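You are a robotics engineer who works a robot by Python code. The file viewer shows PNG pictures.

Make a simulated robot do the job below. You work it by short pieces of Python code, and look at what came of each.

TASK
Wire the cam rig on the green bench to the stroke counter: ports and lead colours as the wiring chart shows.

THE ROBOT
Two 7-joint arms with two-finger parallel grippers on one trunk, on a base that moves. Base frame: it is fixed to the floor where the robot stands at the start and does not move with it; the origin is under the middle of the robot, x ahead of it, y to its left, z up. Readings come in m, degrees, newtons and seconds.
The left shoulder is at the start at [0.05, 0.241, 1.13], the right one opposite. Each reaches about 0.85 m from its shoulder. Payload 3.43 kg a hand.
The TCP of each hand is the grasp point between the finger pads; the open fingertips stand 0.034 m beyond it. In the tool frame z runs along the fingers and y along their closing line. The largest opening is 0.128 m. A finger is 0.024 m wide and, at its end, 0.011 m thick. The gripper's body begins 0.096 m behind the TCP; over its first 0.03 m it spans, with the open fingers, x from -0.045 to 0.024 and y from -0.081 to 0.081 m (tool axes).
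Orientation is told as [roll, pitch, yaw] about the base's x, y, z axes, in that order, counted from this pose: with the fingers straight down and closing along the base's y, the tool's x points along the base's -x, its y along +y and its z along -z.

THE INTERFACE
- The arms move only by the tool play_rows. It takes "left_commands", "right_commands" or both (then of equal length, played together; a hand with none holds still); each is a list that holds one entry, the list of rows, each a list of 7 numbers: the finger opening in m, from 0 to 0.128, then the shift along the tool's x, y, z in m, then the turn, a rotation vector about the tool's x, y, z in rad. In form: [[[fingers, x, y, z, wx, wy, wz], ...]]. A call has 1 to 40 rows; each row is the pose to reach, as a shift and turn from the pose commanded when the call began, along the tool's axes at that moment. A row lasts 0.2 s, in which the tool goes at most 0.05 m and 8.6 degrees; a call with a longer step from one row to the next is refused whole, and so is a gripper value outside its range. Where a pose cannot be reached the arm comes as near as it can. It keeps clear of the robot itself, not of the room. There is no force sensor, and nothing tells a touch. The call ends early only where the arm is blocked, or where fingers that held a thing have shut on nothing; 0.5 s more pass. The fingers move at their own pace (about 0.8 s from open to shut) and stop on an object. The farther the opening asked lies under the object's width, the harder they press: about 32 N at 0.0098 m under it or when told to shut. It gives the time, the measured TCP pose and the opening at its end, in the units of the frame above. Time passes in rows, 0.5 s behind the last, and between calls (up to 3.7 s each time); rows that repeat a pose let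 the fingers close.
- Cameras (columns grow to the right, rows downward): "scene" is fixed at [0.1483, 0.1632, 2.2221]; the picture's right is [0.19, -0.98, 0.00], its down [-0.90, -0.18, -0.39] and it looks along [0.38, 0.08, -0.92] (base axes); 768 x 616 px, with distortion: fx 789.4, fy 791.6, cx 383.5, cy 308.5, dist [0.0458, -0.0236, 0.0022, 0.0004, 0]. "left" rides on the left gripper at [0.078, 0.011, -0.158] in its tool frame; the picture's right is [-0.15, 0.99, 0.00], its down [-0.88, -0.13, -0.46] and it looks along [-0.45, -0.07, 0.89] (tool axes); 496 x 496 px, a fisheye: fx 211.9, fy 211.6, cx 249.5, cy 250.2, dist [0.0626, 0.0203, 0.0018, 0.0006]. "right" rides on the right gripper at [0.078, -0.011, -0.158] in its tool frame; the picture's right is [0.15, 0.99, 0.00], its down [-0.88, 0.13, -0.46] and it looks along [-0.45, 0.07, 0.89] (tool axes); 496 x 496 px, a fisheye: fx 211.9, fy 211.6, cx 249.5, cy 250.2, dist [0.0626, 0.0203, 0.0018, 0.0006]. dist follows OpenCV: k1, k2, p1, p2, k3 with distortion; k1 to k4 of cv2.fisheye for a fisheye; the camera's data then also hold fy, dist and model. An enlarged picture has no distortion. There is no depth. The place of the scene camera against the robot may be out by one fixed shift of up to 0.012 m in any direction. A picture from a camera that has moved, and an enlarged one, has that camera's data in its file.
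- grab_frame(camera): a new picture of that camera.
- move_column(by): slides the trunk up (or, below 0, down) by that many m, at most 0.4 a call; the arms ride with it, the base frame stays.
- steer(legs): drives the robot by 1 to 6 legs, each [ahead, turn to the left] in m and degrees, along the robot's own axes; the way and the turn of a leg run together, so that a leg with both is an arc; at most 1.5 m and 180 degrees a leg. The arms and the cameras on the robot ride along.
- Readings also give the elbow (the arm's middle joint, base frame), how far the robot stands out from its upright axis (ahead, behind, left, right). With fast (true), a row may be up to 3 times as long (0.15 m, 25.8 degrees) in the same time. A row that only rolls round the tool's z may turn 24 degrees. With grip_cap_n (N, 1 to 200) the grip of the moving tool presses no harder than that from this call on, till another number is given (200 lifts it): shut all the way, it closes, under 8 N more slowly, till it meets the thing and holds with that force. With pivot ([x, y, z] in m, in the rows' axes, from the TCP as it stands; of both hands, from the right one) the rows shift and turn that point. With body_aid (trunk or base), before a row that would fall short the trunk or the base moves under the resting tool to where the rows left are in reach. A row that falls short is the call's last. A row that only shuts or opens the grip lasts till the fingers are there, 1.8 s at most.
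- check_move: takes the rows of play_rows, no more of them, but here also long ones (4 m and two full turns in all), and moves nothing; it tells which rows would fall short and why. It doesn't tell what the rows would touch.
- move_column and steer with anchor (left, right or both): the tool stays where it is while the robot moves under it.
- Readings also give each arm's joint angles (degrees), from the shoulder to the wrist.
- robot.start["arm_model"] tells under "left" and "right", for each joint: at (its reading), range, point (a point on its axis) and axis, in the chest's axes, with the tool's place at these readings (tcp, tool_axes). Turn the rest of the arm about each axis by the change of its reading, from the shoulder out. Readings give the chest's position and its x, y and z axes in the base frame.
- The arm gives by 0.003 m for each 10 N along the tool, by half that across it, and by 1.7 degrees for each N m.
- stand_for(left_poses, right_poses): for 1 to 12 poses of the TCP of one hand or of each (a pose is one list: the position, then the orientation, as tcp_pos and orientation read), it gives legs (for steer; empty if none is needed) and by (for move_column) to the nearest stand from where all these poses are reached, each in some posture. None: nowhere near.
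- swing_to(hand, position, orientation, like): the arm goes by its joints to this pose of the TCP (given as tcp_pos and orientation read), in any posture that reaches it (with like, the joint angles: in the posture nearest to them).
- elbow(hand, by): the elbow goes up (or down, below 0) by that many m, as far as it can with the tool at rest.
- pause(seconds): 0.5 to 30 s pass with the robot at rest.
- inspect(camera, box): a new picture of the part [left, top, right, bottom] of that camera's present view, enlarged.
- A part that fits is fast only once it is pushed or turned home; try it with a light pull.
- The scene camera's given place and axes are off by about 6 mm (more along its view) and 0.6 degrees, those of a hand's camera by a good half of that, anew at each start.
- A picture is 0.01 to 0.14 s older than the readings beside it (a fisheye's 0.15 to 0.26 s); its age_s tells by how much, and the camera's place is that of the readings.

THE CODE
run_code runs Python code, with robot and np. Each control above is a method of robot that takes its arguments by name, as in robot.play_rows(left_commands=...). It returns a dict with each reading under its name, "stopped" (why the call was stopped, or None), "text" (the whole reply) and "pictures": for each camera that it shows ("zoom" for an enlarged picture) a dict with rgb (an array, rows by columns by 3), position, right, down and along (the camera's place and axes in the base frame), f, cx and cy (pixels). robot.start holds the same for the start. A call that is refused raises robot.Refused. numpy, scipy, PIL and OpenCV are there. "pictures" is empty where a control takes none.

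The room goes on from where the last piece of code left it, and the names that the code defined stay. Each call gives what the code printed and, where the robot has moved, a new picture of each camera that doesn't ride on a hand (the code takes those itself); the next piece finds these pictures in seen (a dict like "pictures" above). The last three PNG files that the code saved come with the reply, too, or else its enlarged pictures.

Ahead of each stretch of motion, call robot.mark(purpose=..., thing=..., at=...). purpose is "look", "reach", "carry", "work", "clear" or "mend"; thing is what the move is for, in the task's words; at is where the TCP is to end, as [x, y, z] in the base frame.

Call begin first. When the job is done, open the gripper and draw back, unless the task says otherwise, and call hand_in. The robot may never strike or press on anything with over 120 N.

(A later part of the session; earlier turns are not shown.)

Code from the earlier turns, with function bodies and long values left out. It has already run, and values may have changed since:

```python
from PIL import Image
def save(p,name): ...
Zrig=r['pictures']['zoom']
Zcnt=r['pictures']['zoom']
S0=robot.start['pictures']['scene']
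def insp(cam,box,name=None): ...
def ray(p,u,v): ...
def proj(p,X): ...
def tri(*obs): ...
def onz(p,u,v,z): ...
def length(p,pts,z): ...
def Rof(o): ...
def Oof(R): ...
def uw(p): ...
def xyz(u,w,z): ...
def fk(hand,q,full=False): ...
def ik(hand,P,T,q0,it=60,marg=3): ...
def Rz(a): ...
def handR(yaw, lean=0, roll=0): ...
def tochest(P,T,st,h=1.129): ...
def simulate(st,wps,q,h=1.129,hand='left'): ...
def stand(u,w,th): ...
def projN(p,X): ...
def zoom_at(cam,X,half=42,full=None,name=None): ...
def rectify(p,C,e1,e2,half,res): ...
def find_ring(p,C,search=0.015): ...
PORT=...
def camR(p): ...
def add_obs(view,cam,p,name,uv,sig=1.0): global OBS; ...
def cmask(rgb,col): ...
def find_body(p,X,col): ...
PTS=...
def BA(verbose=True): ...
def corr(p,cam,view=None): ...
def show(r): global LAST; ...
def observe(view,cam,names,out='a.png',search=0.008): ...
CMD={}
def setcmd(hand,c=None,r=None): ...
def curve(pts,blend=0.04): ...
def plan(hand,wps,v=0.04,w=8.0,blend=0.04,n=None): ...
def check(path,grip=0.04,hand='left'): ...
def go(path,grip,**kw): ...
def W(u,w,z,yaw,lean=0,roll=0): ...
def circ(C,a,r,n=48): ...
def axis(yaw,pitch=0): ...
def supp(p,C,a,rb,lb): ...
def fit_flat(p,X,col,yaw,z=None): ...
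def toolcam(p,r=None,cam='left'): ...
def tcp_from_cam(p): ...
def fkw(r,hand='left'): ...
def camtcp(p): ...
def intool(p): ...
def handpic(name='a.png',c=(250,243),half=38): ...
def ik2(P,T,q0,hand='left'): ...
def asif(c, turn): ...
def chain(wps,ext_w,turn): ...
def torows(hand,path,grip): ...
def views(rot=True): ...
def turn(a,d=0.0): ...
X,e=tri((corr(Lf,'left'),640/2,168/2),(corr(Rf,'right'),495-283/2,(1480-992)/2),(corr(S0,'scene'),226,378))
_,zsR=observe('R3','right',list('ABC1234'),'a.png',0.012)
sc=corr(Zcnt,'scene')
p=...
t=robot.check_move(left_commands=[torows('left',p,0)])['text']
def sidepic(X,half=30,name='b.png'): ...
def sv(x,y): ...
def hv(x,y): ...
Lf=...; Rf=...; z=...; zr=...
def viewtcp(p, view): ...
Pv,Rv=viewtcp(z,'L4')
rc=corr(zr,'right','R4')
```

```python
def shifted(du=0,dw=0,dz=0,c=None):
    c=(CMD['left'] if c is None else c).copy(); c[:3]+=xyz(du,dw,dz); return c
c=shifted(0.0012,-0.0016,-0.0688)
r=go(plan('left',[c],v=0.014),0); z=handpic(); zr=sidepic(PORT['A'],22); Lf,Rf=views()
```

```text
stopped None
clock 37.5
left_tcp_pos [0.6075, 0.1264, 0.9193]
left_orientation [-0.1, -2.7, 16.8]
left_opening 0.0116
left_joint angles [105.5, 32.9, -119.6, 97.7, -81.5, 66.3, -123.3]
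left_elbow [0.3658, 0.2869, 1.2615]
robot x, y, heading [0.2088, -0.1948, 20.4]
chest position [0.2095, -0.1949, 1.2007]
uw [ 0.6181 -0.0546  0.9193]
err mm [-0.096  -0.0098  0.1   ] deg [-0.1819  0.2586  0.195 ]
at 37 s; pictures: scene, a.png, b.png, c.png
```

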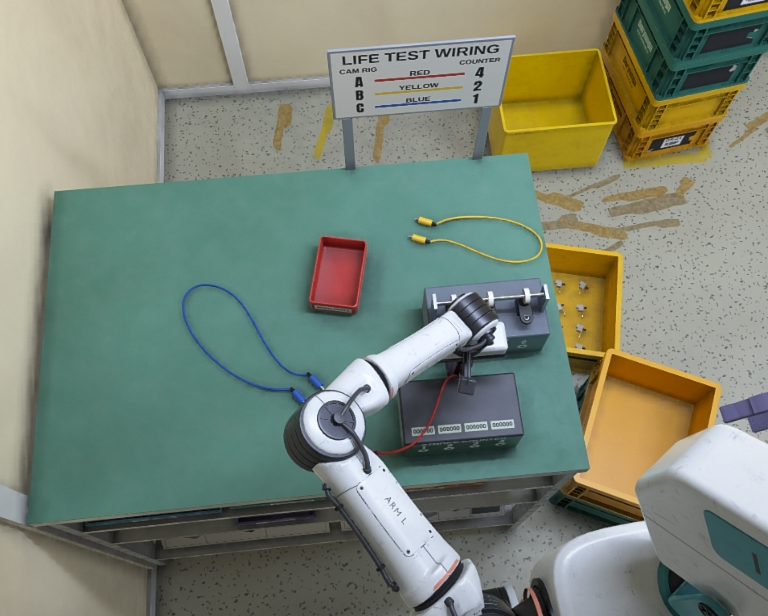

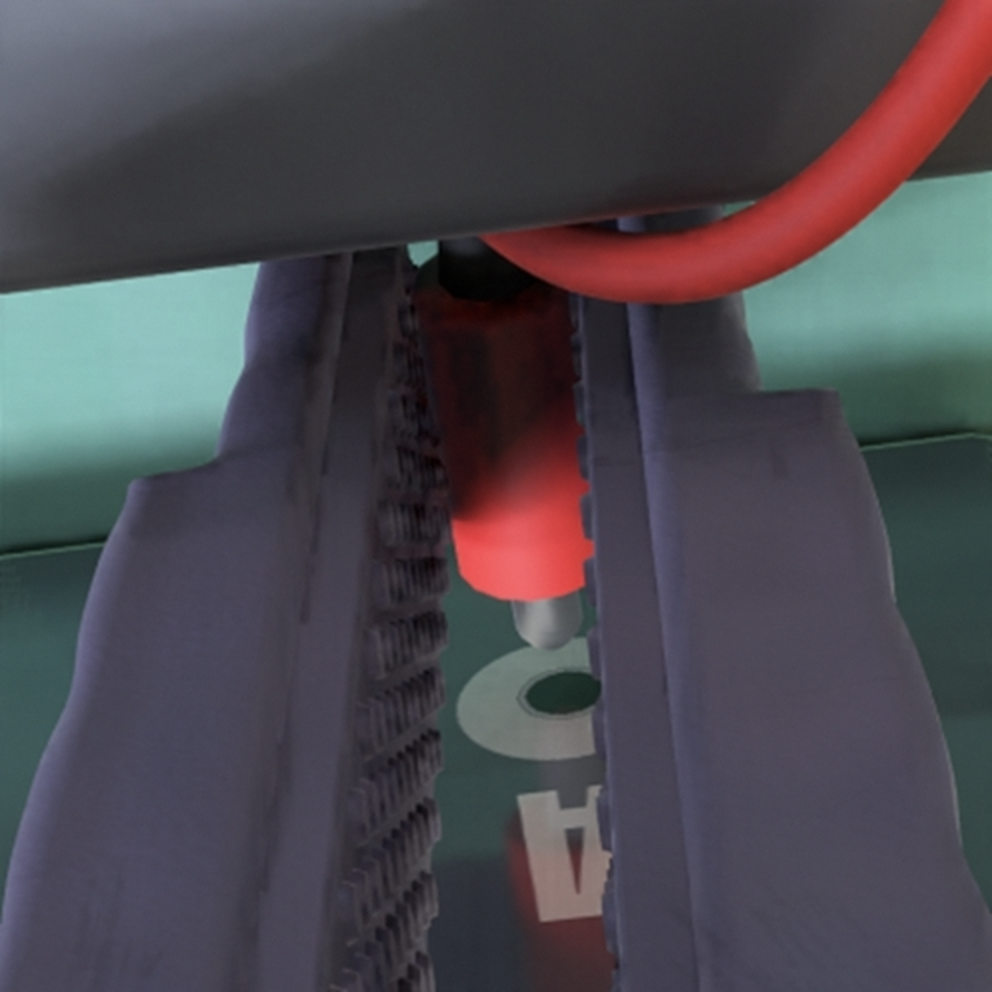

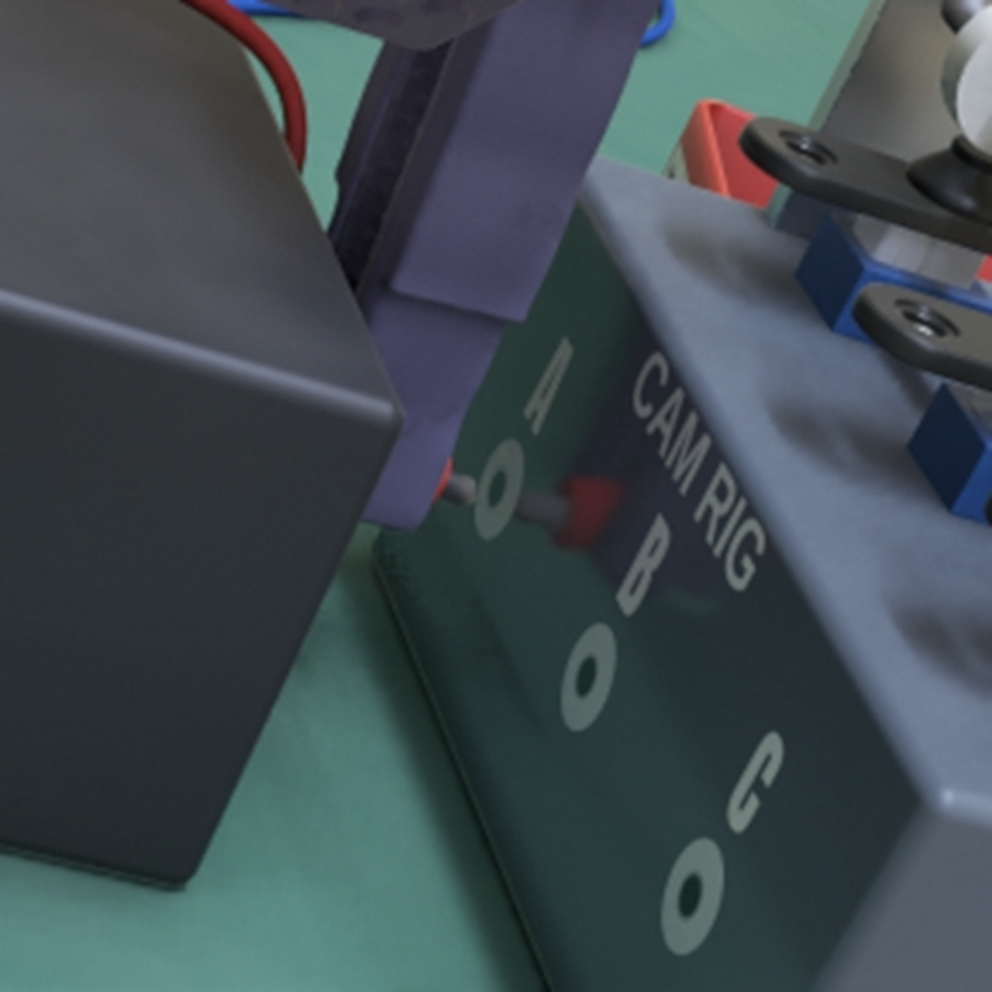

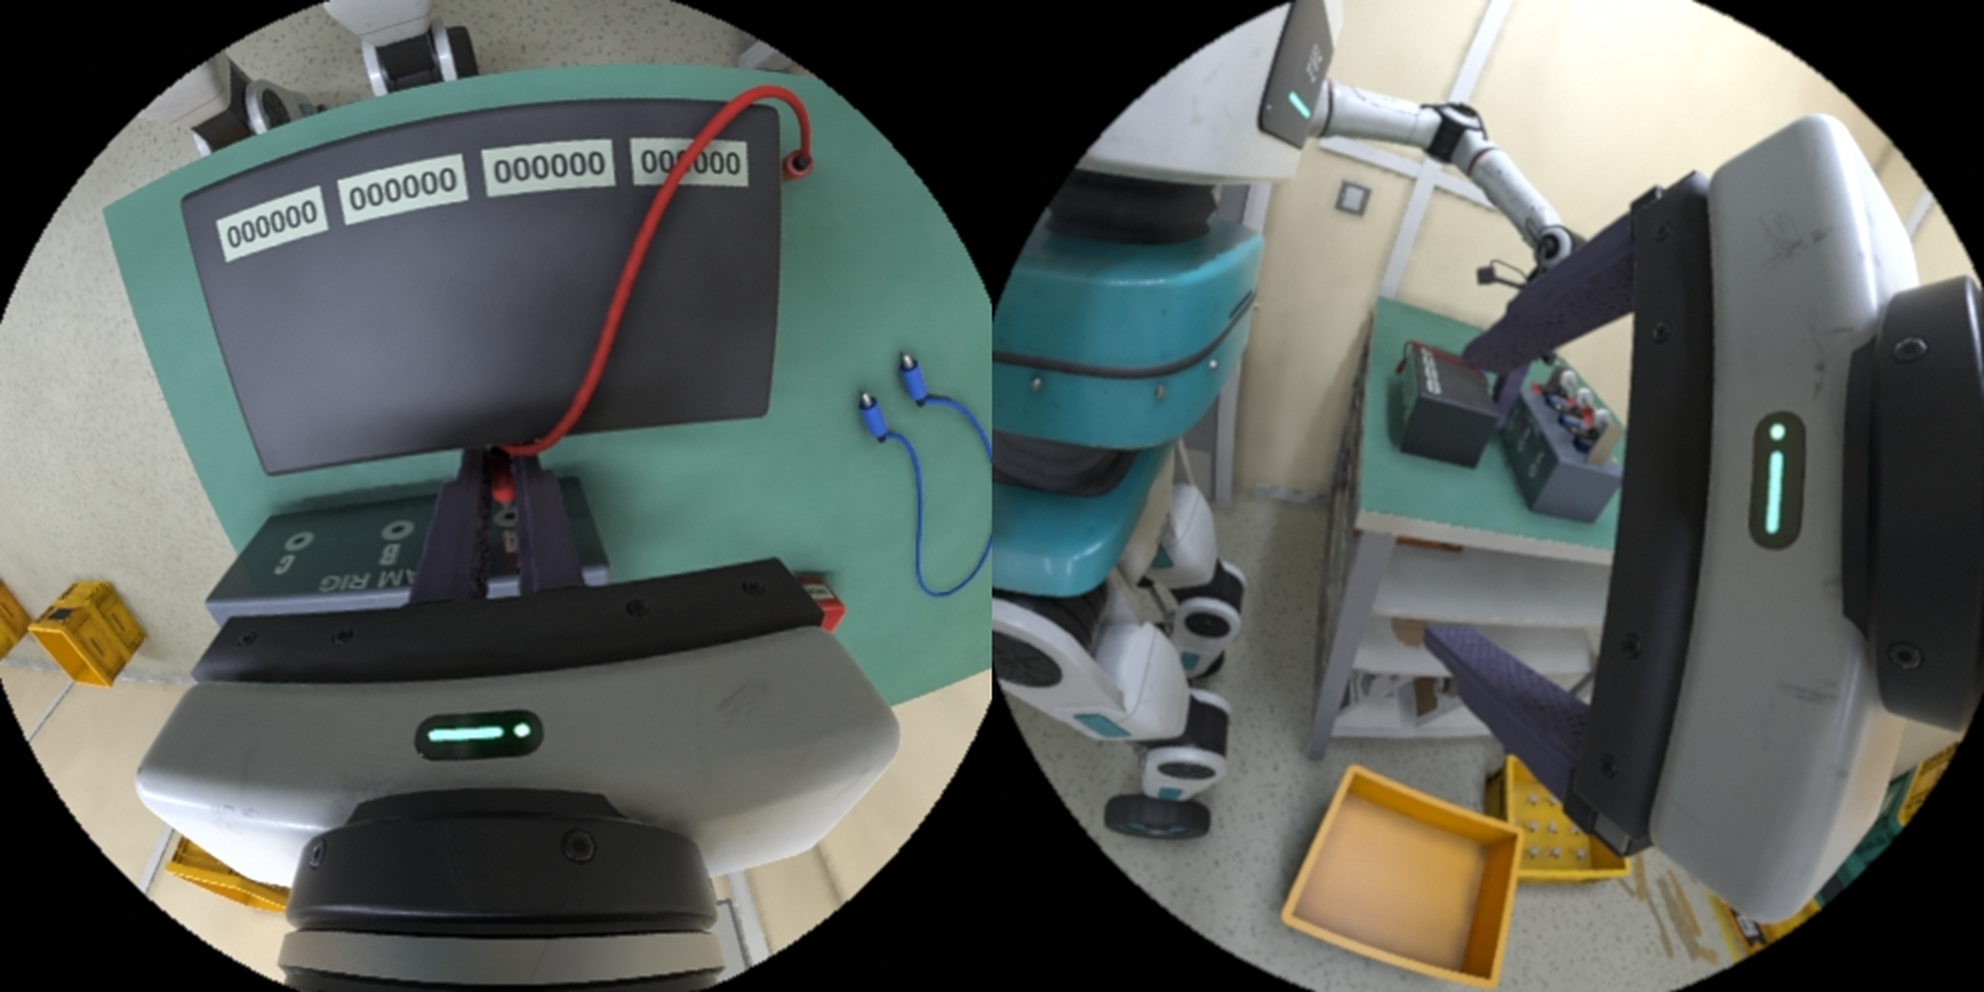

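```python
def rel(z,zr,tipL,holeL,tipR,holeR):
    a=corr(z,'left'); b=corr(zr,'right')
    T,e1=tri((a,*hv(*tipL)),(b,*sv(*tipR))); H,e2=tri((a,*hv(*holeL)),(b,*sv(*holeR)))
    # weight the near camera: intersect exactly on its rays
    def onray(uvL,uvR):
        o,d=ray(a,*hv(*uvL)); o2,d2=ray(b,*sv(*uvR)); s=np.linalg.lstsq(np.c_[d,-d2],o2-o,rcond=None)[0]; return o+d*s[0]
    T=onray(tipL,tipR); H=onray(holeL,holeR)
    print('hole',uw(H),'hole-tip mm',uw(H-T)*1000,'resid',e1[0]*2000,e2[0]*2000); return H-T
d=rel(z,zr,(549,642),(566,693),(473,491),(499,489))
z2=handpic('a.png',(252,252),16); zr2=sidepic(PORT['A'],9)
```

```text
hole [ 0.6488 -0.0534  0.8886] hole-tip mm [4.3821 0.7831 1.0889] resid 1.5885291644947108 2.1043720287353698
at 37 s; pictures: a.png, b.png
```

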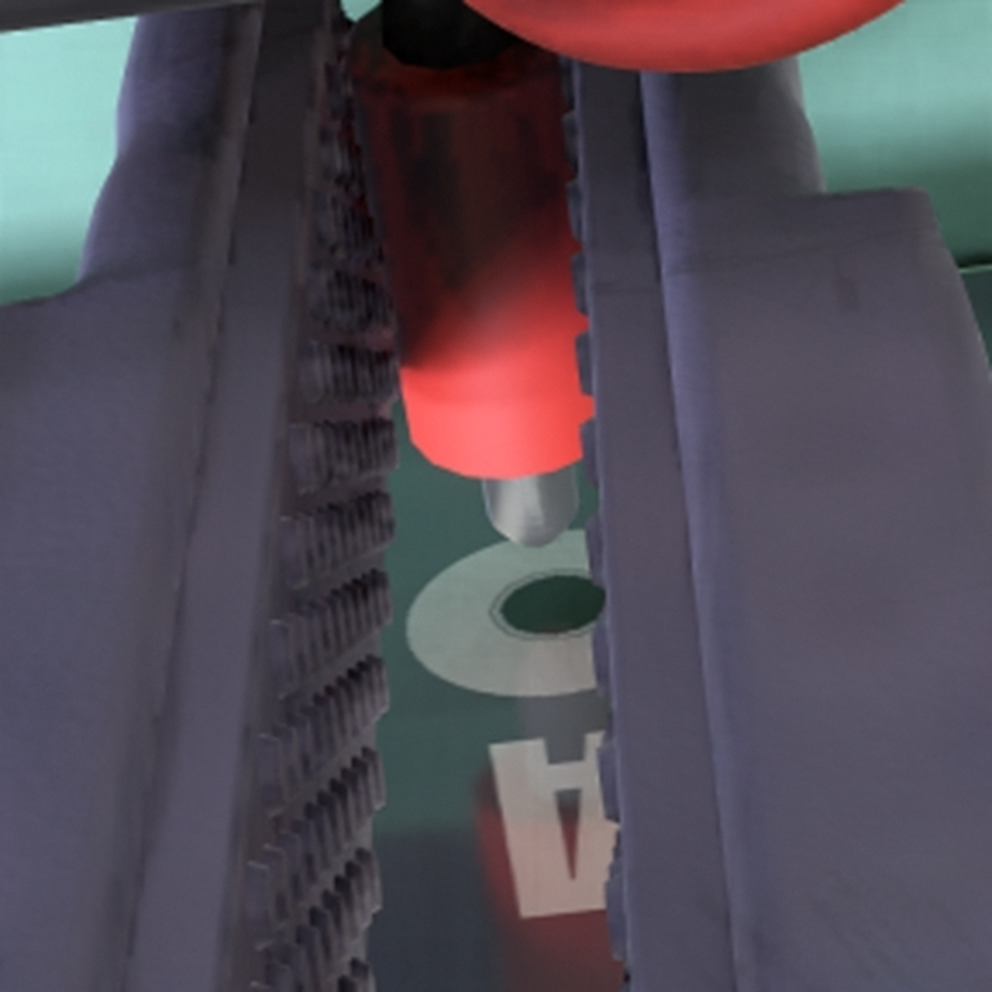

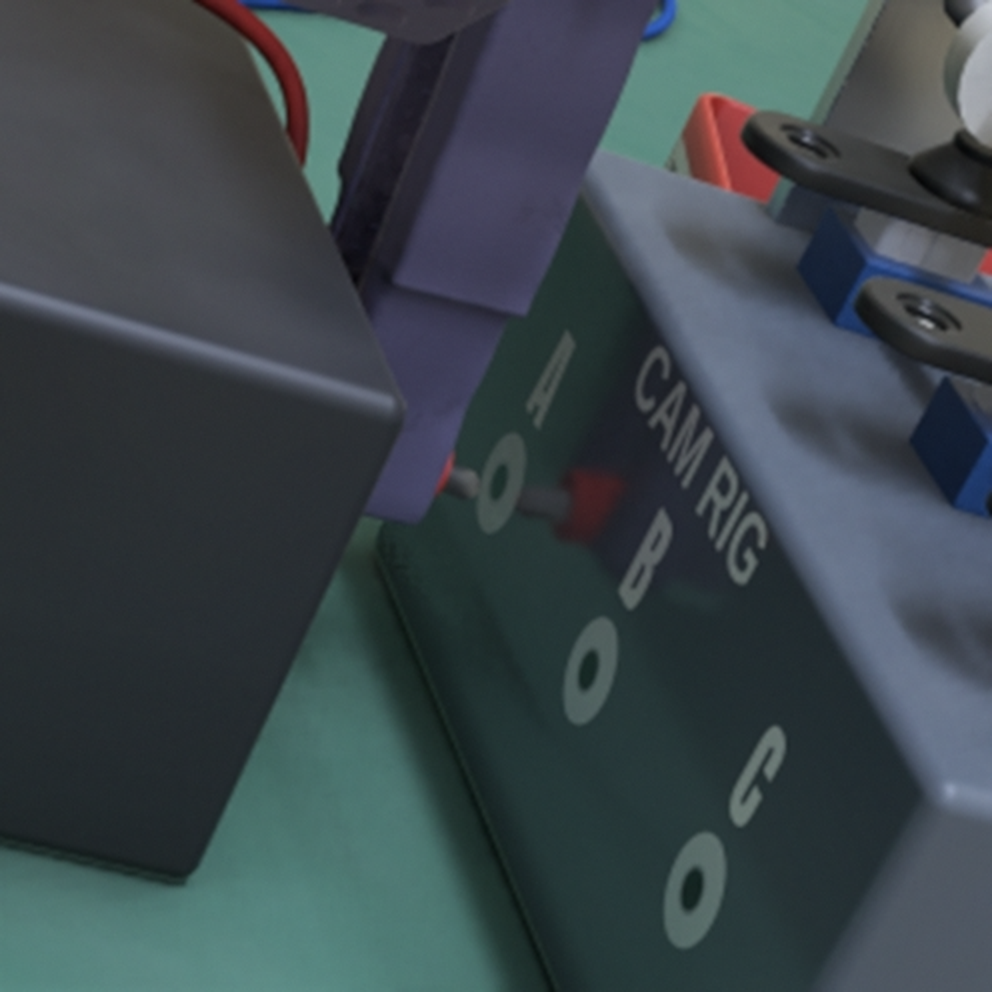

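```python
TIP=np.array([-0.0245,-0.0005,0.0325])
def about_tip(c,dyaw=0,dlean=0,droll=0,tip=None):
    tip=TIP if tip is None else tip
    n=c.copy(); n[3:]+=[dyaw,dlean,droll]; n[:3]+=handR(*c[3:])@tip-handR(*n[3:])@tip; return n
c0=about_tip(shifted(0,0.0008,0.0011),0,5)
path=[about_tip(shifted(0.0005,0.0005,0.0007),0,3)]+[shifted(du,c=c0) for du in (0.002,0.0045,0.007,0.0095,0.012,0.014,0.0158)]
robot.mark(purpose='work',thing='red lead into cam rig port A',at=[float(x) for x in path[-1][:3]])
r=go(path,0); z=handpic(); zr=sidepic(PORT['A'],22)
def ringpos(names,cam='right'):
    full=S0 if cam=='scene' else robot.grab_frame(camera=cam)['pictures'][cam]; out=[]
    for n in names:
        q=corr(zoom_at(cam,PORT[n],52 if cam=='scene' else 38,corr(full,cam)),cam); uv,s,_=find_ring(q,PORT[n],0.02)
        d=uw(onz(q,*uv,PORT[n][2])-PORT[n])[:2]*1000; out.append(d); print(cam,n,'apparent shift u,w mm',d.round(1),round(float(s),2))
    return out
ringpos('C14','scene'); ringpos('BC','left')
```

```text
stopped None
clock 39.3
left_tcp_pos [0.6143, 0.1295, 0.9188]
left_orientation [0.0, -7.0, 16.8]
left_opening 0.0116
left_joint angles [106.4, 33.2, -120.9, 99.6, -85.6, 63.1, -120.6]
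left_elbow [0.3649, 0.2855, 1.2682]
robot x, y, heading [0.2087, -0.1948, 20.4]
chest position [0.2082, -0.196, 1.2001]
uw [ 0.6255 -0.0536  0.9188]
err mm [-5.6822 -1.4946  0.8993] deg [-0.2874  0.9578  0.2   ]
scene C apparent shift u,w mm [-0.1  0. ] 0.87
scene 1 apparent shift u,w mm [ 0.5 -0.3] 0.84
scene 4 apparent shift u,w mm [-1.1 -0.4] 0.83
left B apparent shift u,w mm [ 0.8 -1.5] 0.91
left C apparent shift u,w mm [ 0.5 -1.6] 0.89
at 39 s; pictures: scene, a.png, b.png
```

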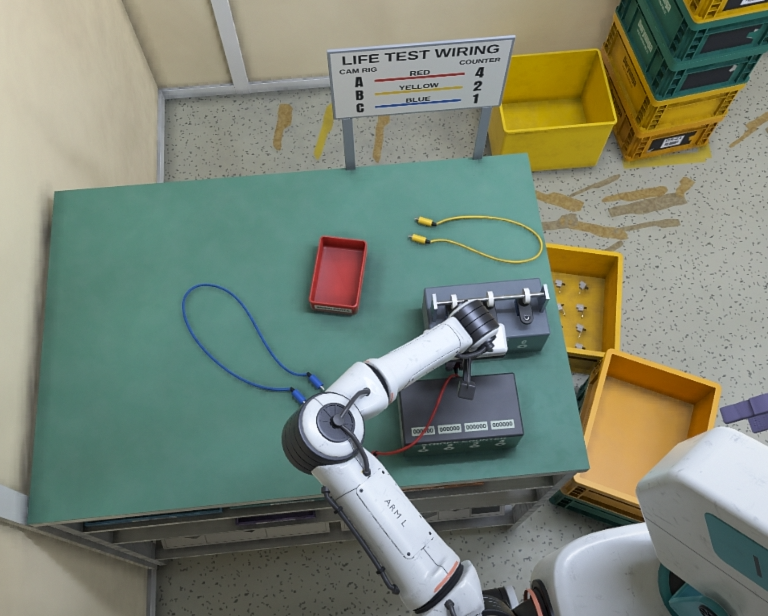

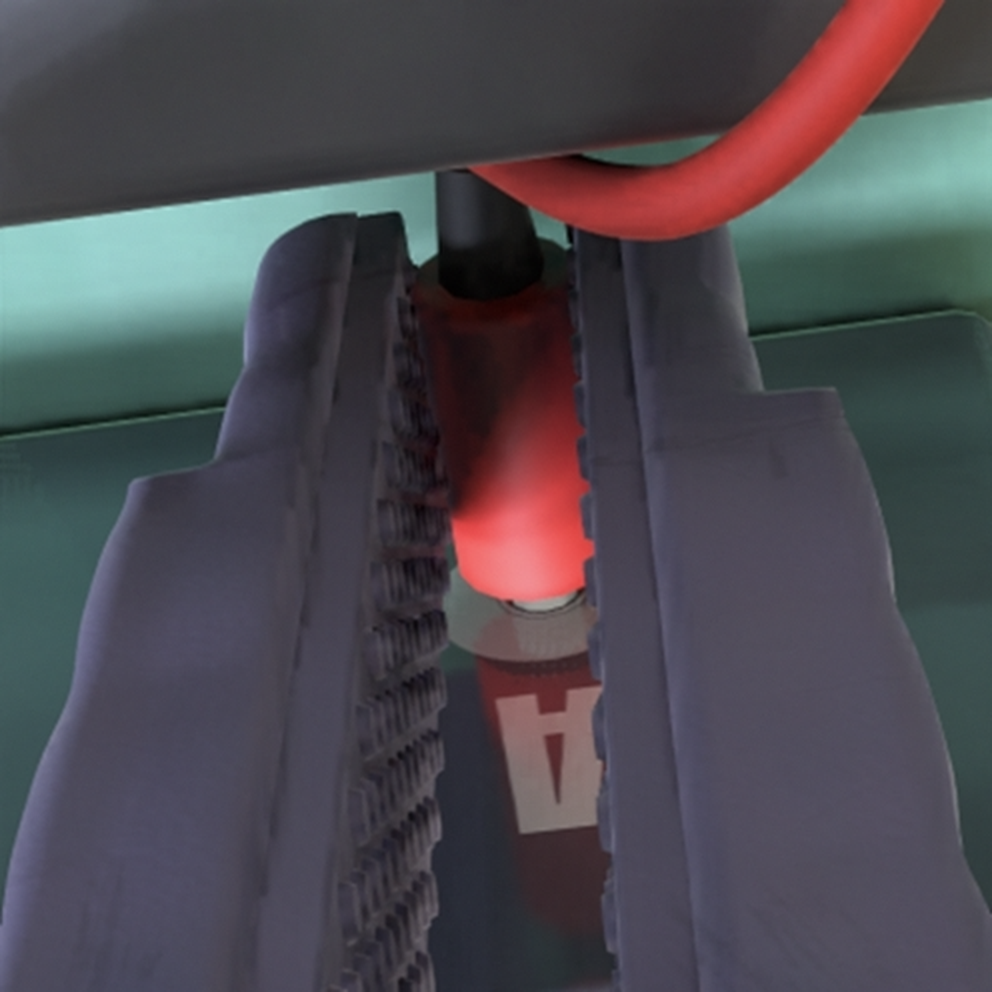

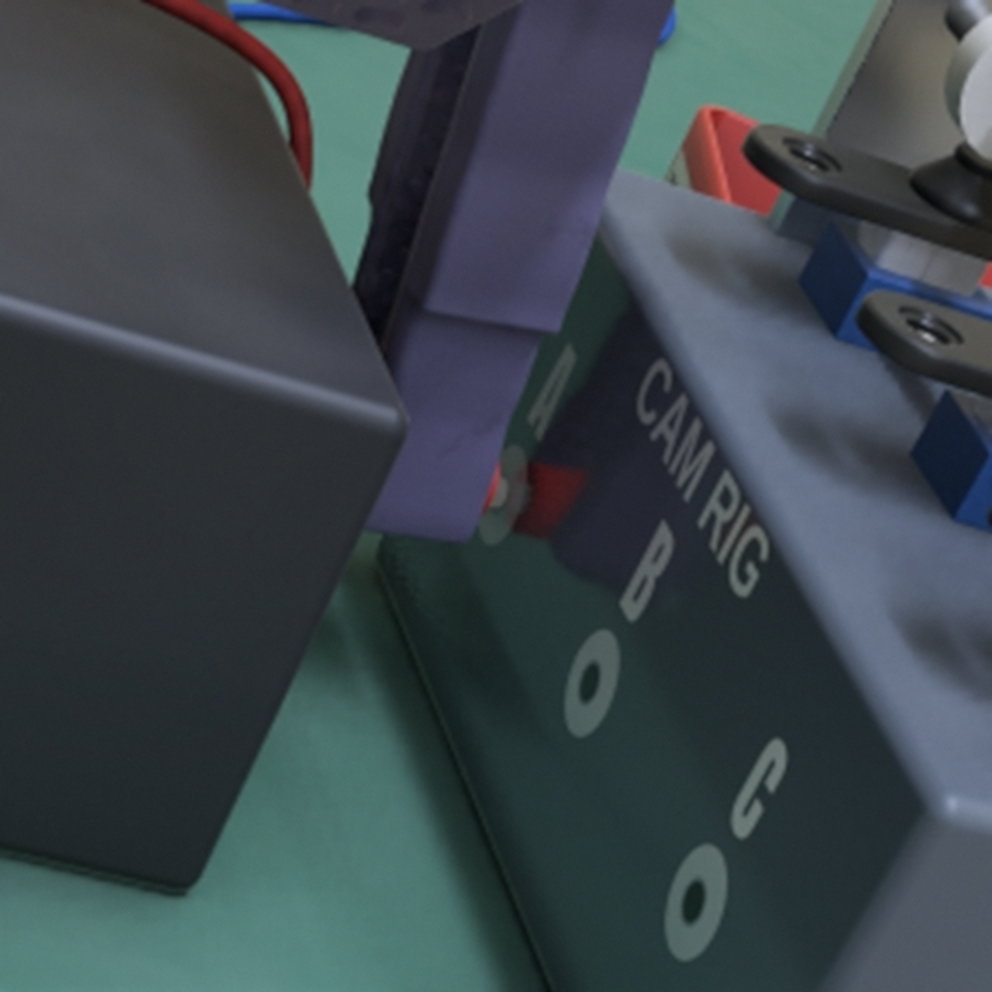

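```python
r=go([shifted(du) for du in (0.0015,0.003,0.0045)],0); z=handpic(); zr=sidepic(PORT['A'],22)
ringpos('C','scene'); ringpos('BC','left')
```

```text
stopped None
clock 40.0
left_tcp_pos [0.6165, 0.1297, 0.9182]
left_orientation [0.0, -6.8, 16.6]
left_opening 0.0116
left_joint angles [106.1, 32.8, -120.7, 98.5, -85.2, 63.3, -121.4]
left_elbow [0.363, 0.2845, 1.2646]
robot x, y, heading [0.2088, -0.1948, 20.4]
chest position [0.2084, -0.1959, 1.2]
uw [ 0.6277 -0.054   0.9182]
err mm [-7.7901 -2.5953  0.2993] deg [-0.3428  1.15   -0.    ]
scene C apparent shift u,w mm [-0.1  0. ] 0.87
left B apparent shift u,w mm [-0.3  0.2] 0.89
left C apparent shift u,w mm [-0.4  0.2] 0.88
at 40 s; pictures: scene, a.png, b.png
```

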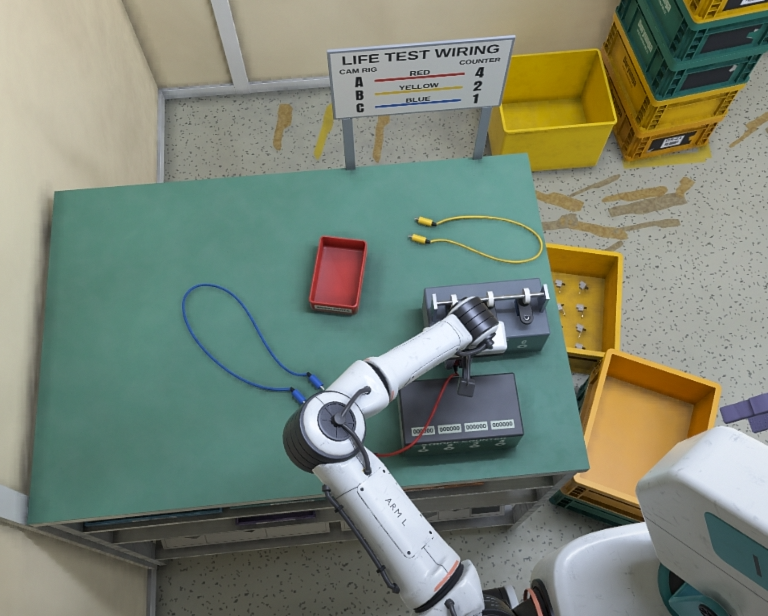

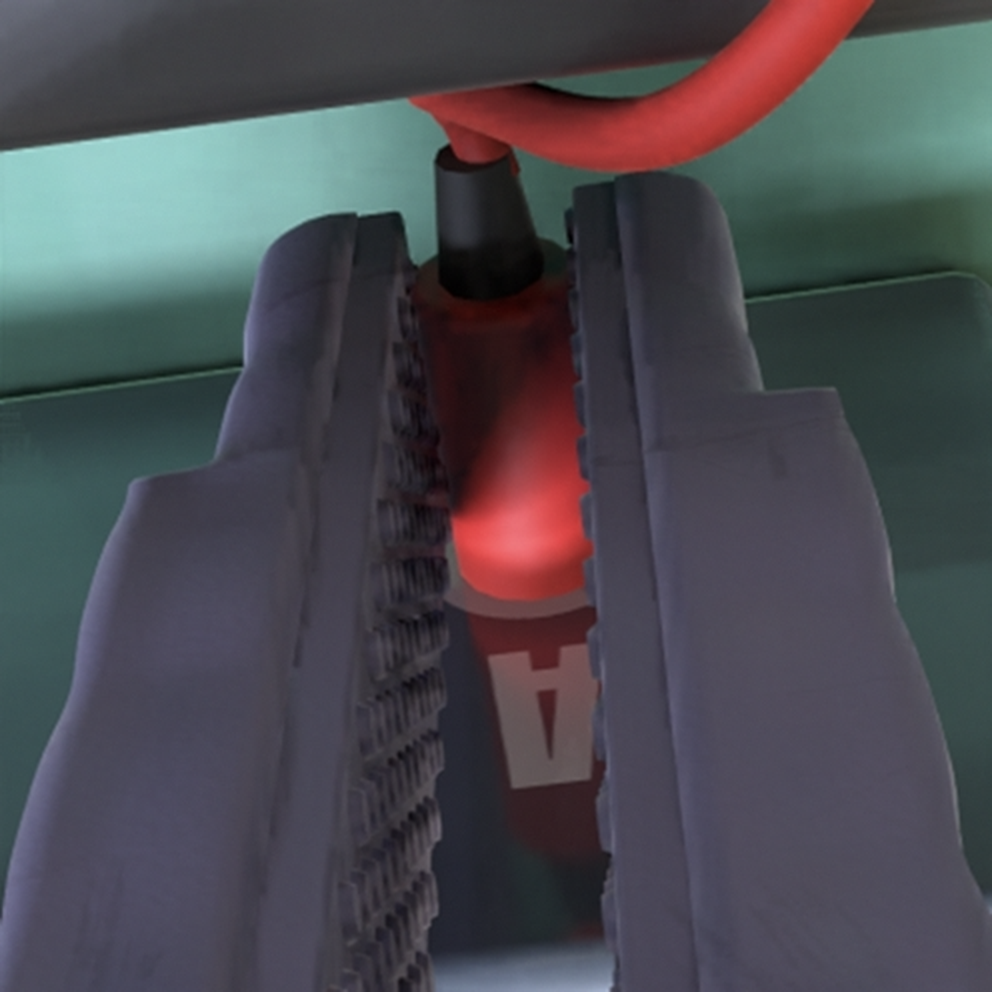

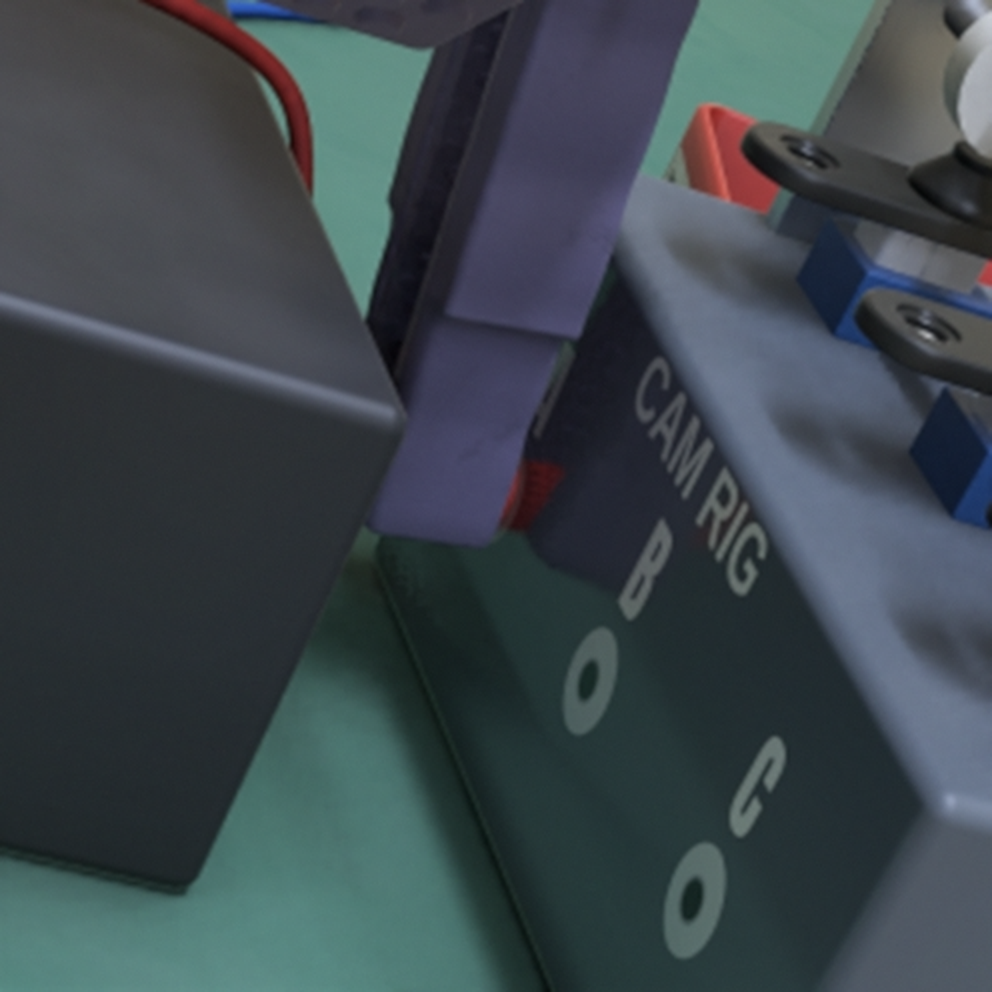

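```python
r=go([shifted(du) for du in (0.0015,0.002,-0.003,-0.007,-0.0095)],0); z=handpic(); zr=sidepic(PORT['A'],22)
ringpos('C','scene'); Lf,Rf=views()
```

```text
stopped None
clock 41.1
left_tcp_pos [0.616, 0.1296, 0.9177]
left_orientation [-0.2, -8.0, 16.5]
left_opening 0.0116
left_joint angles [106.5, 33.6, -120.9, 100.4, -87.0, 62.5, -119.7]
left_elbow [0.3664, 0.2876, 1.2665]
robot x, y, heading [0.2091, -0.1948, 20.4]
chest position [0.2108, -0.1949, 1.2007]
uw [ 0.6272 -0.054   0.9177]
err mm [ 0.8044  0.0505 -0.2007] deg [-0.1898 -0.0564 -0.1278]
scene C apparent shift u,w mm [-0.1  0. ] 0.87
at 41 s; pictures: scene, a.png, b.png, c.png
```

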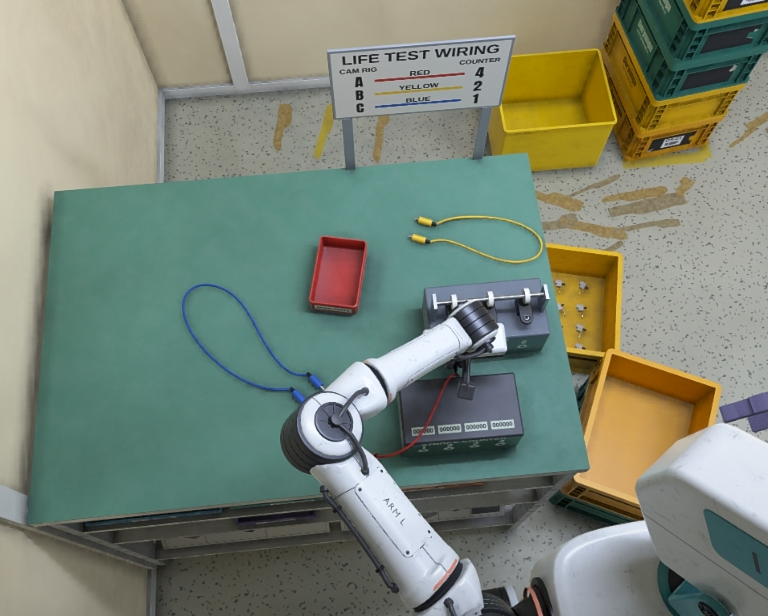

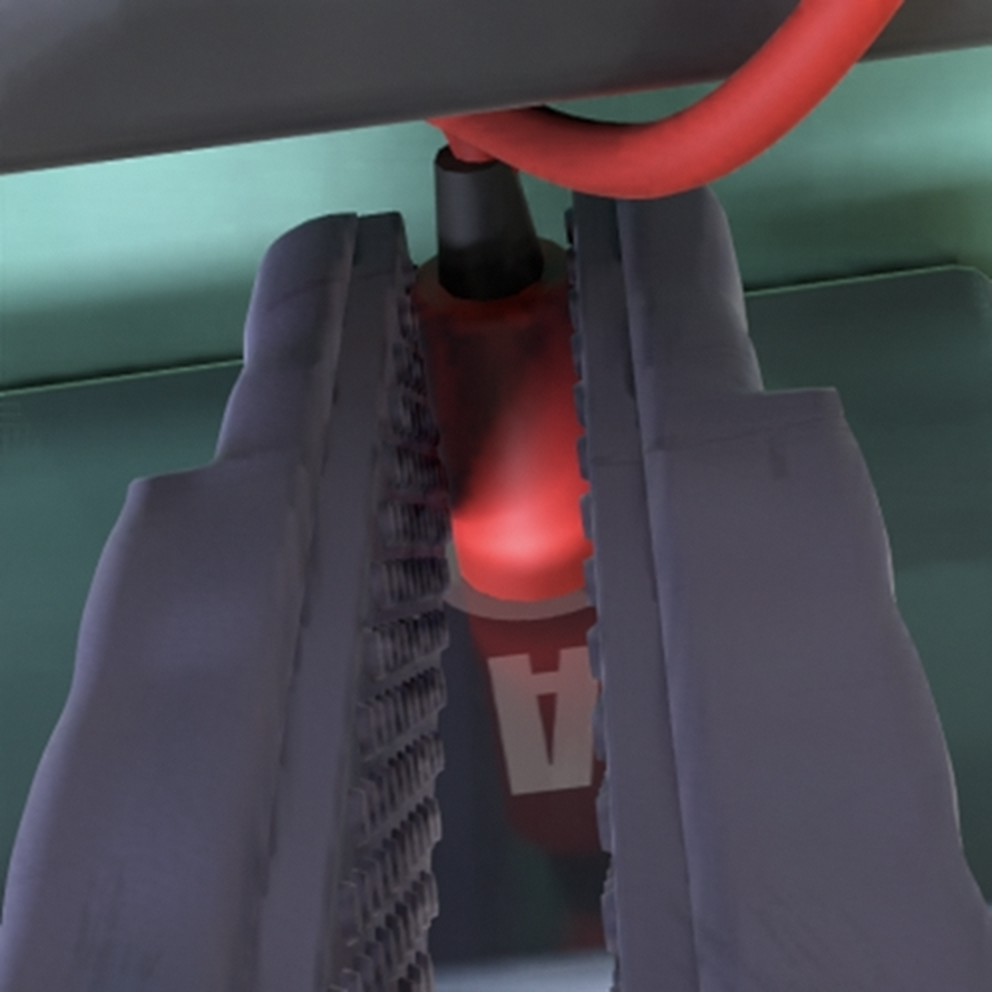

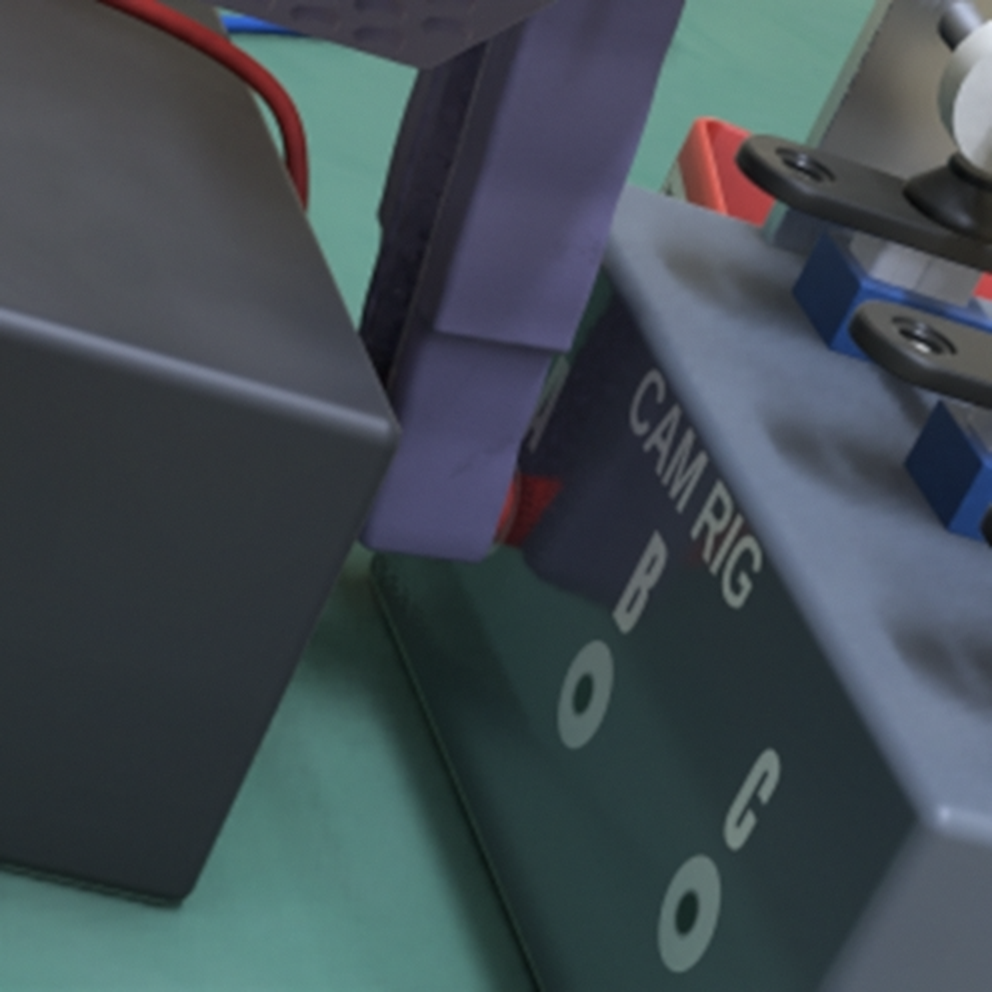

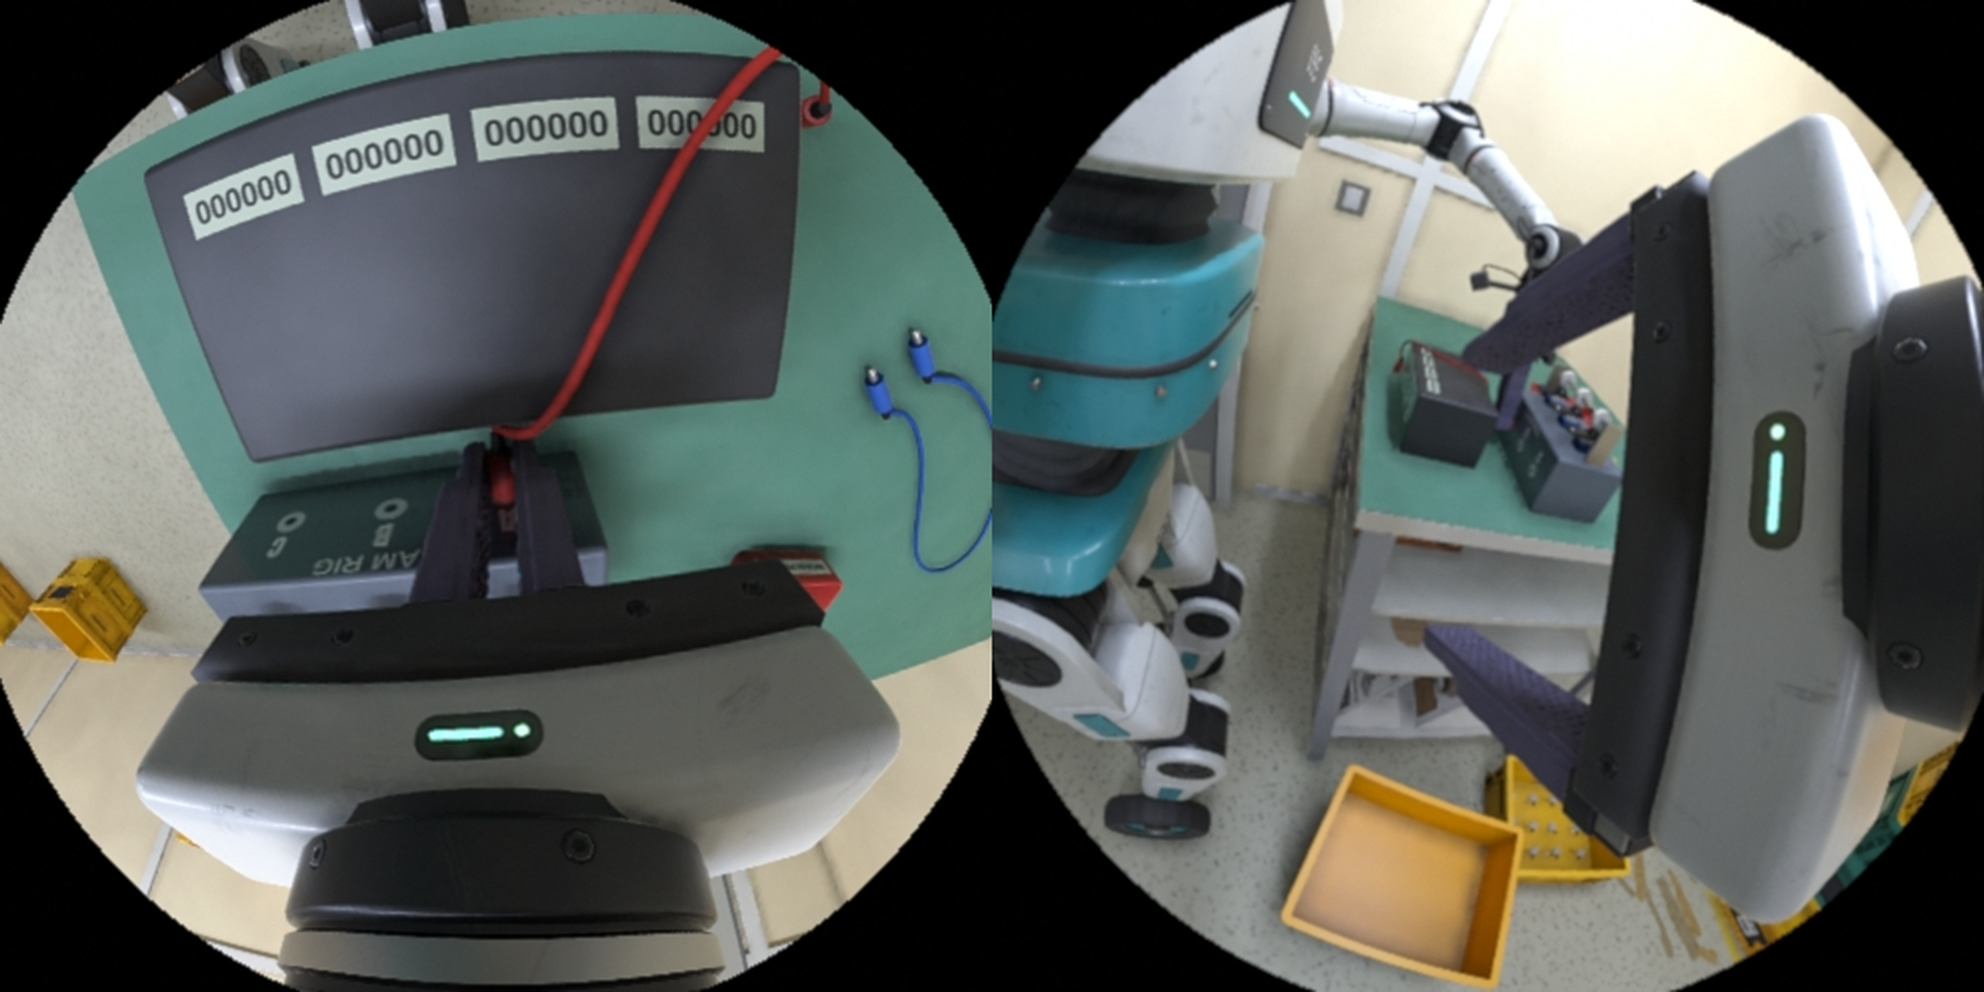

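```python
X,e=tri((corr(Lf,'left'),818/2,112/2),(corr(Rf,'right'),495-366/2,(1399-992)/2)); print(uw(X),e); Xr1=X
zl=zoom_at('left',X,25,corr(Lf,'left')); Image.fromarray(zl['rgb']).resize((992,992),Image.LANCZOS).save('a.png')
zr=sidepic(X,22)
zs_=zoom_at('scene',X,45,name='c.png')
```

```text
[0.4794 0.1148 0.864 ] [0.0031 0.0031]
at 41 s; pictures: a.png, b.png, c.png
```

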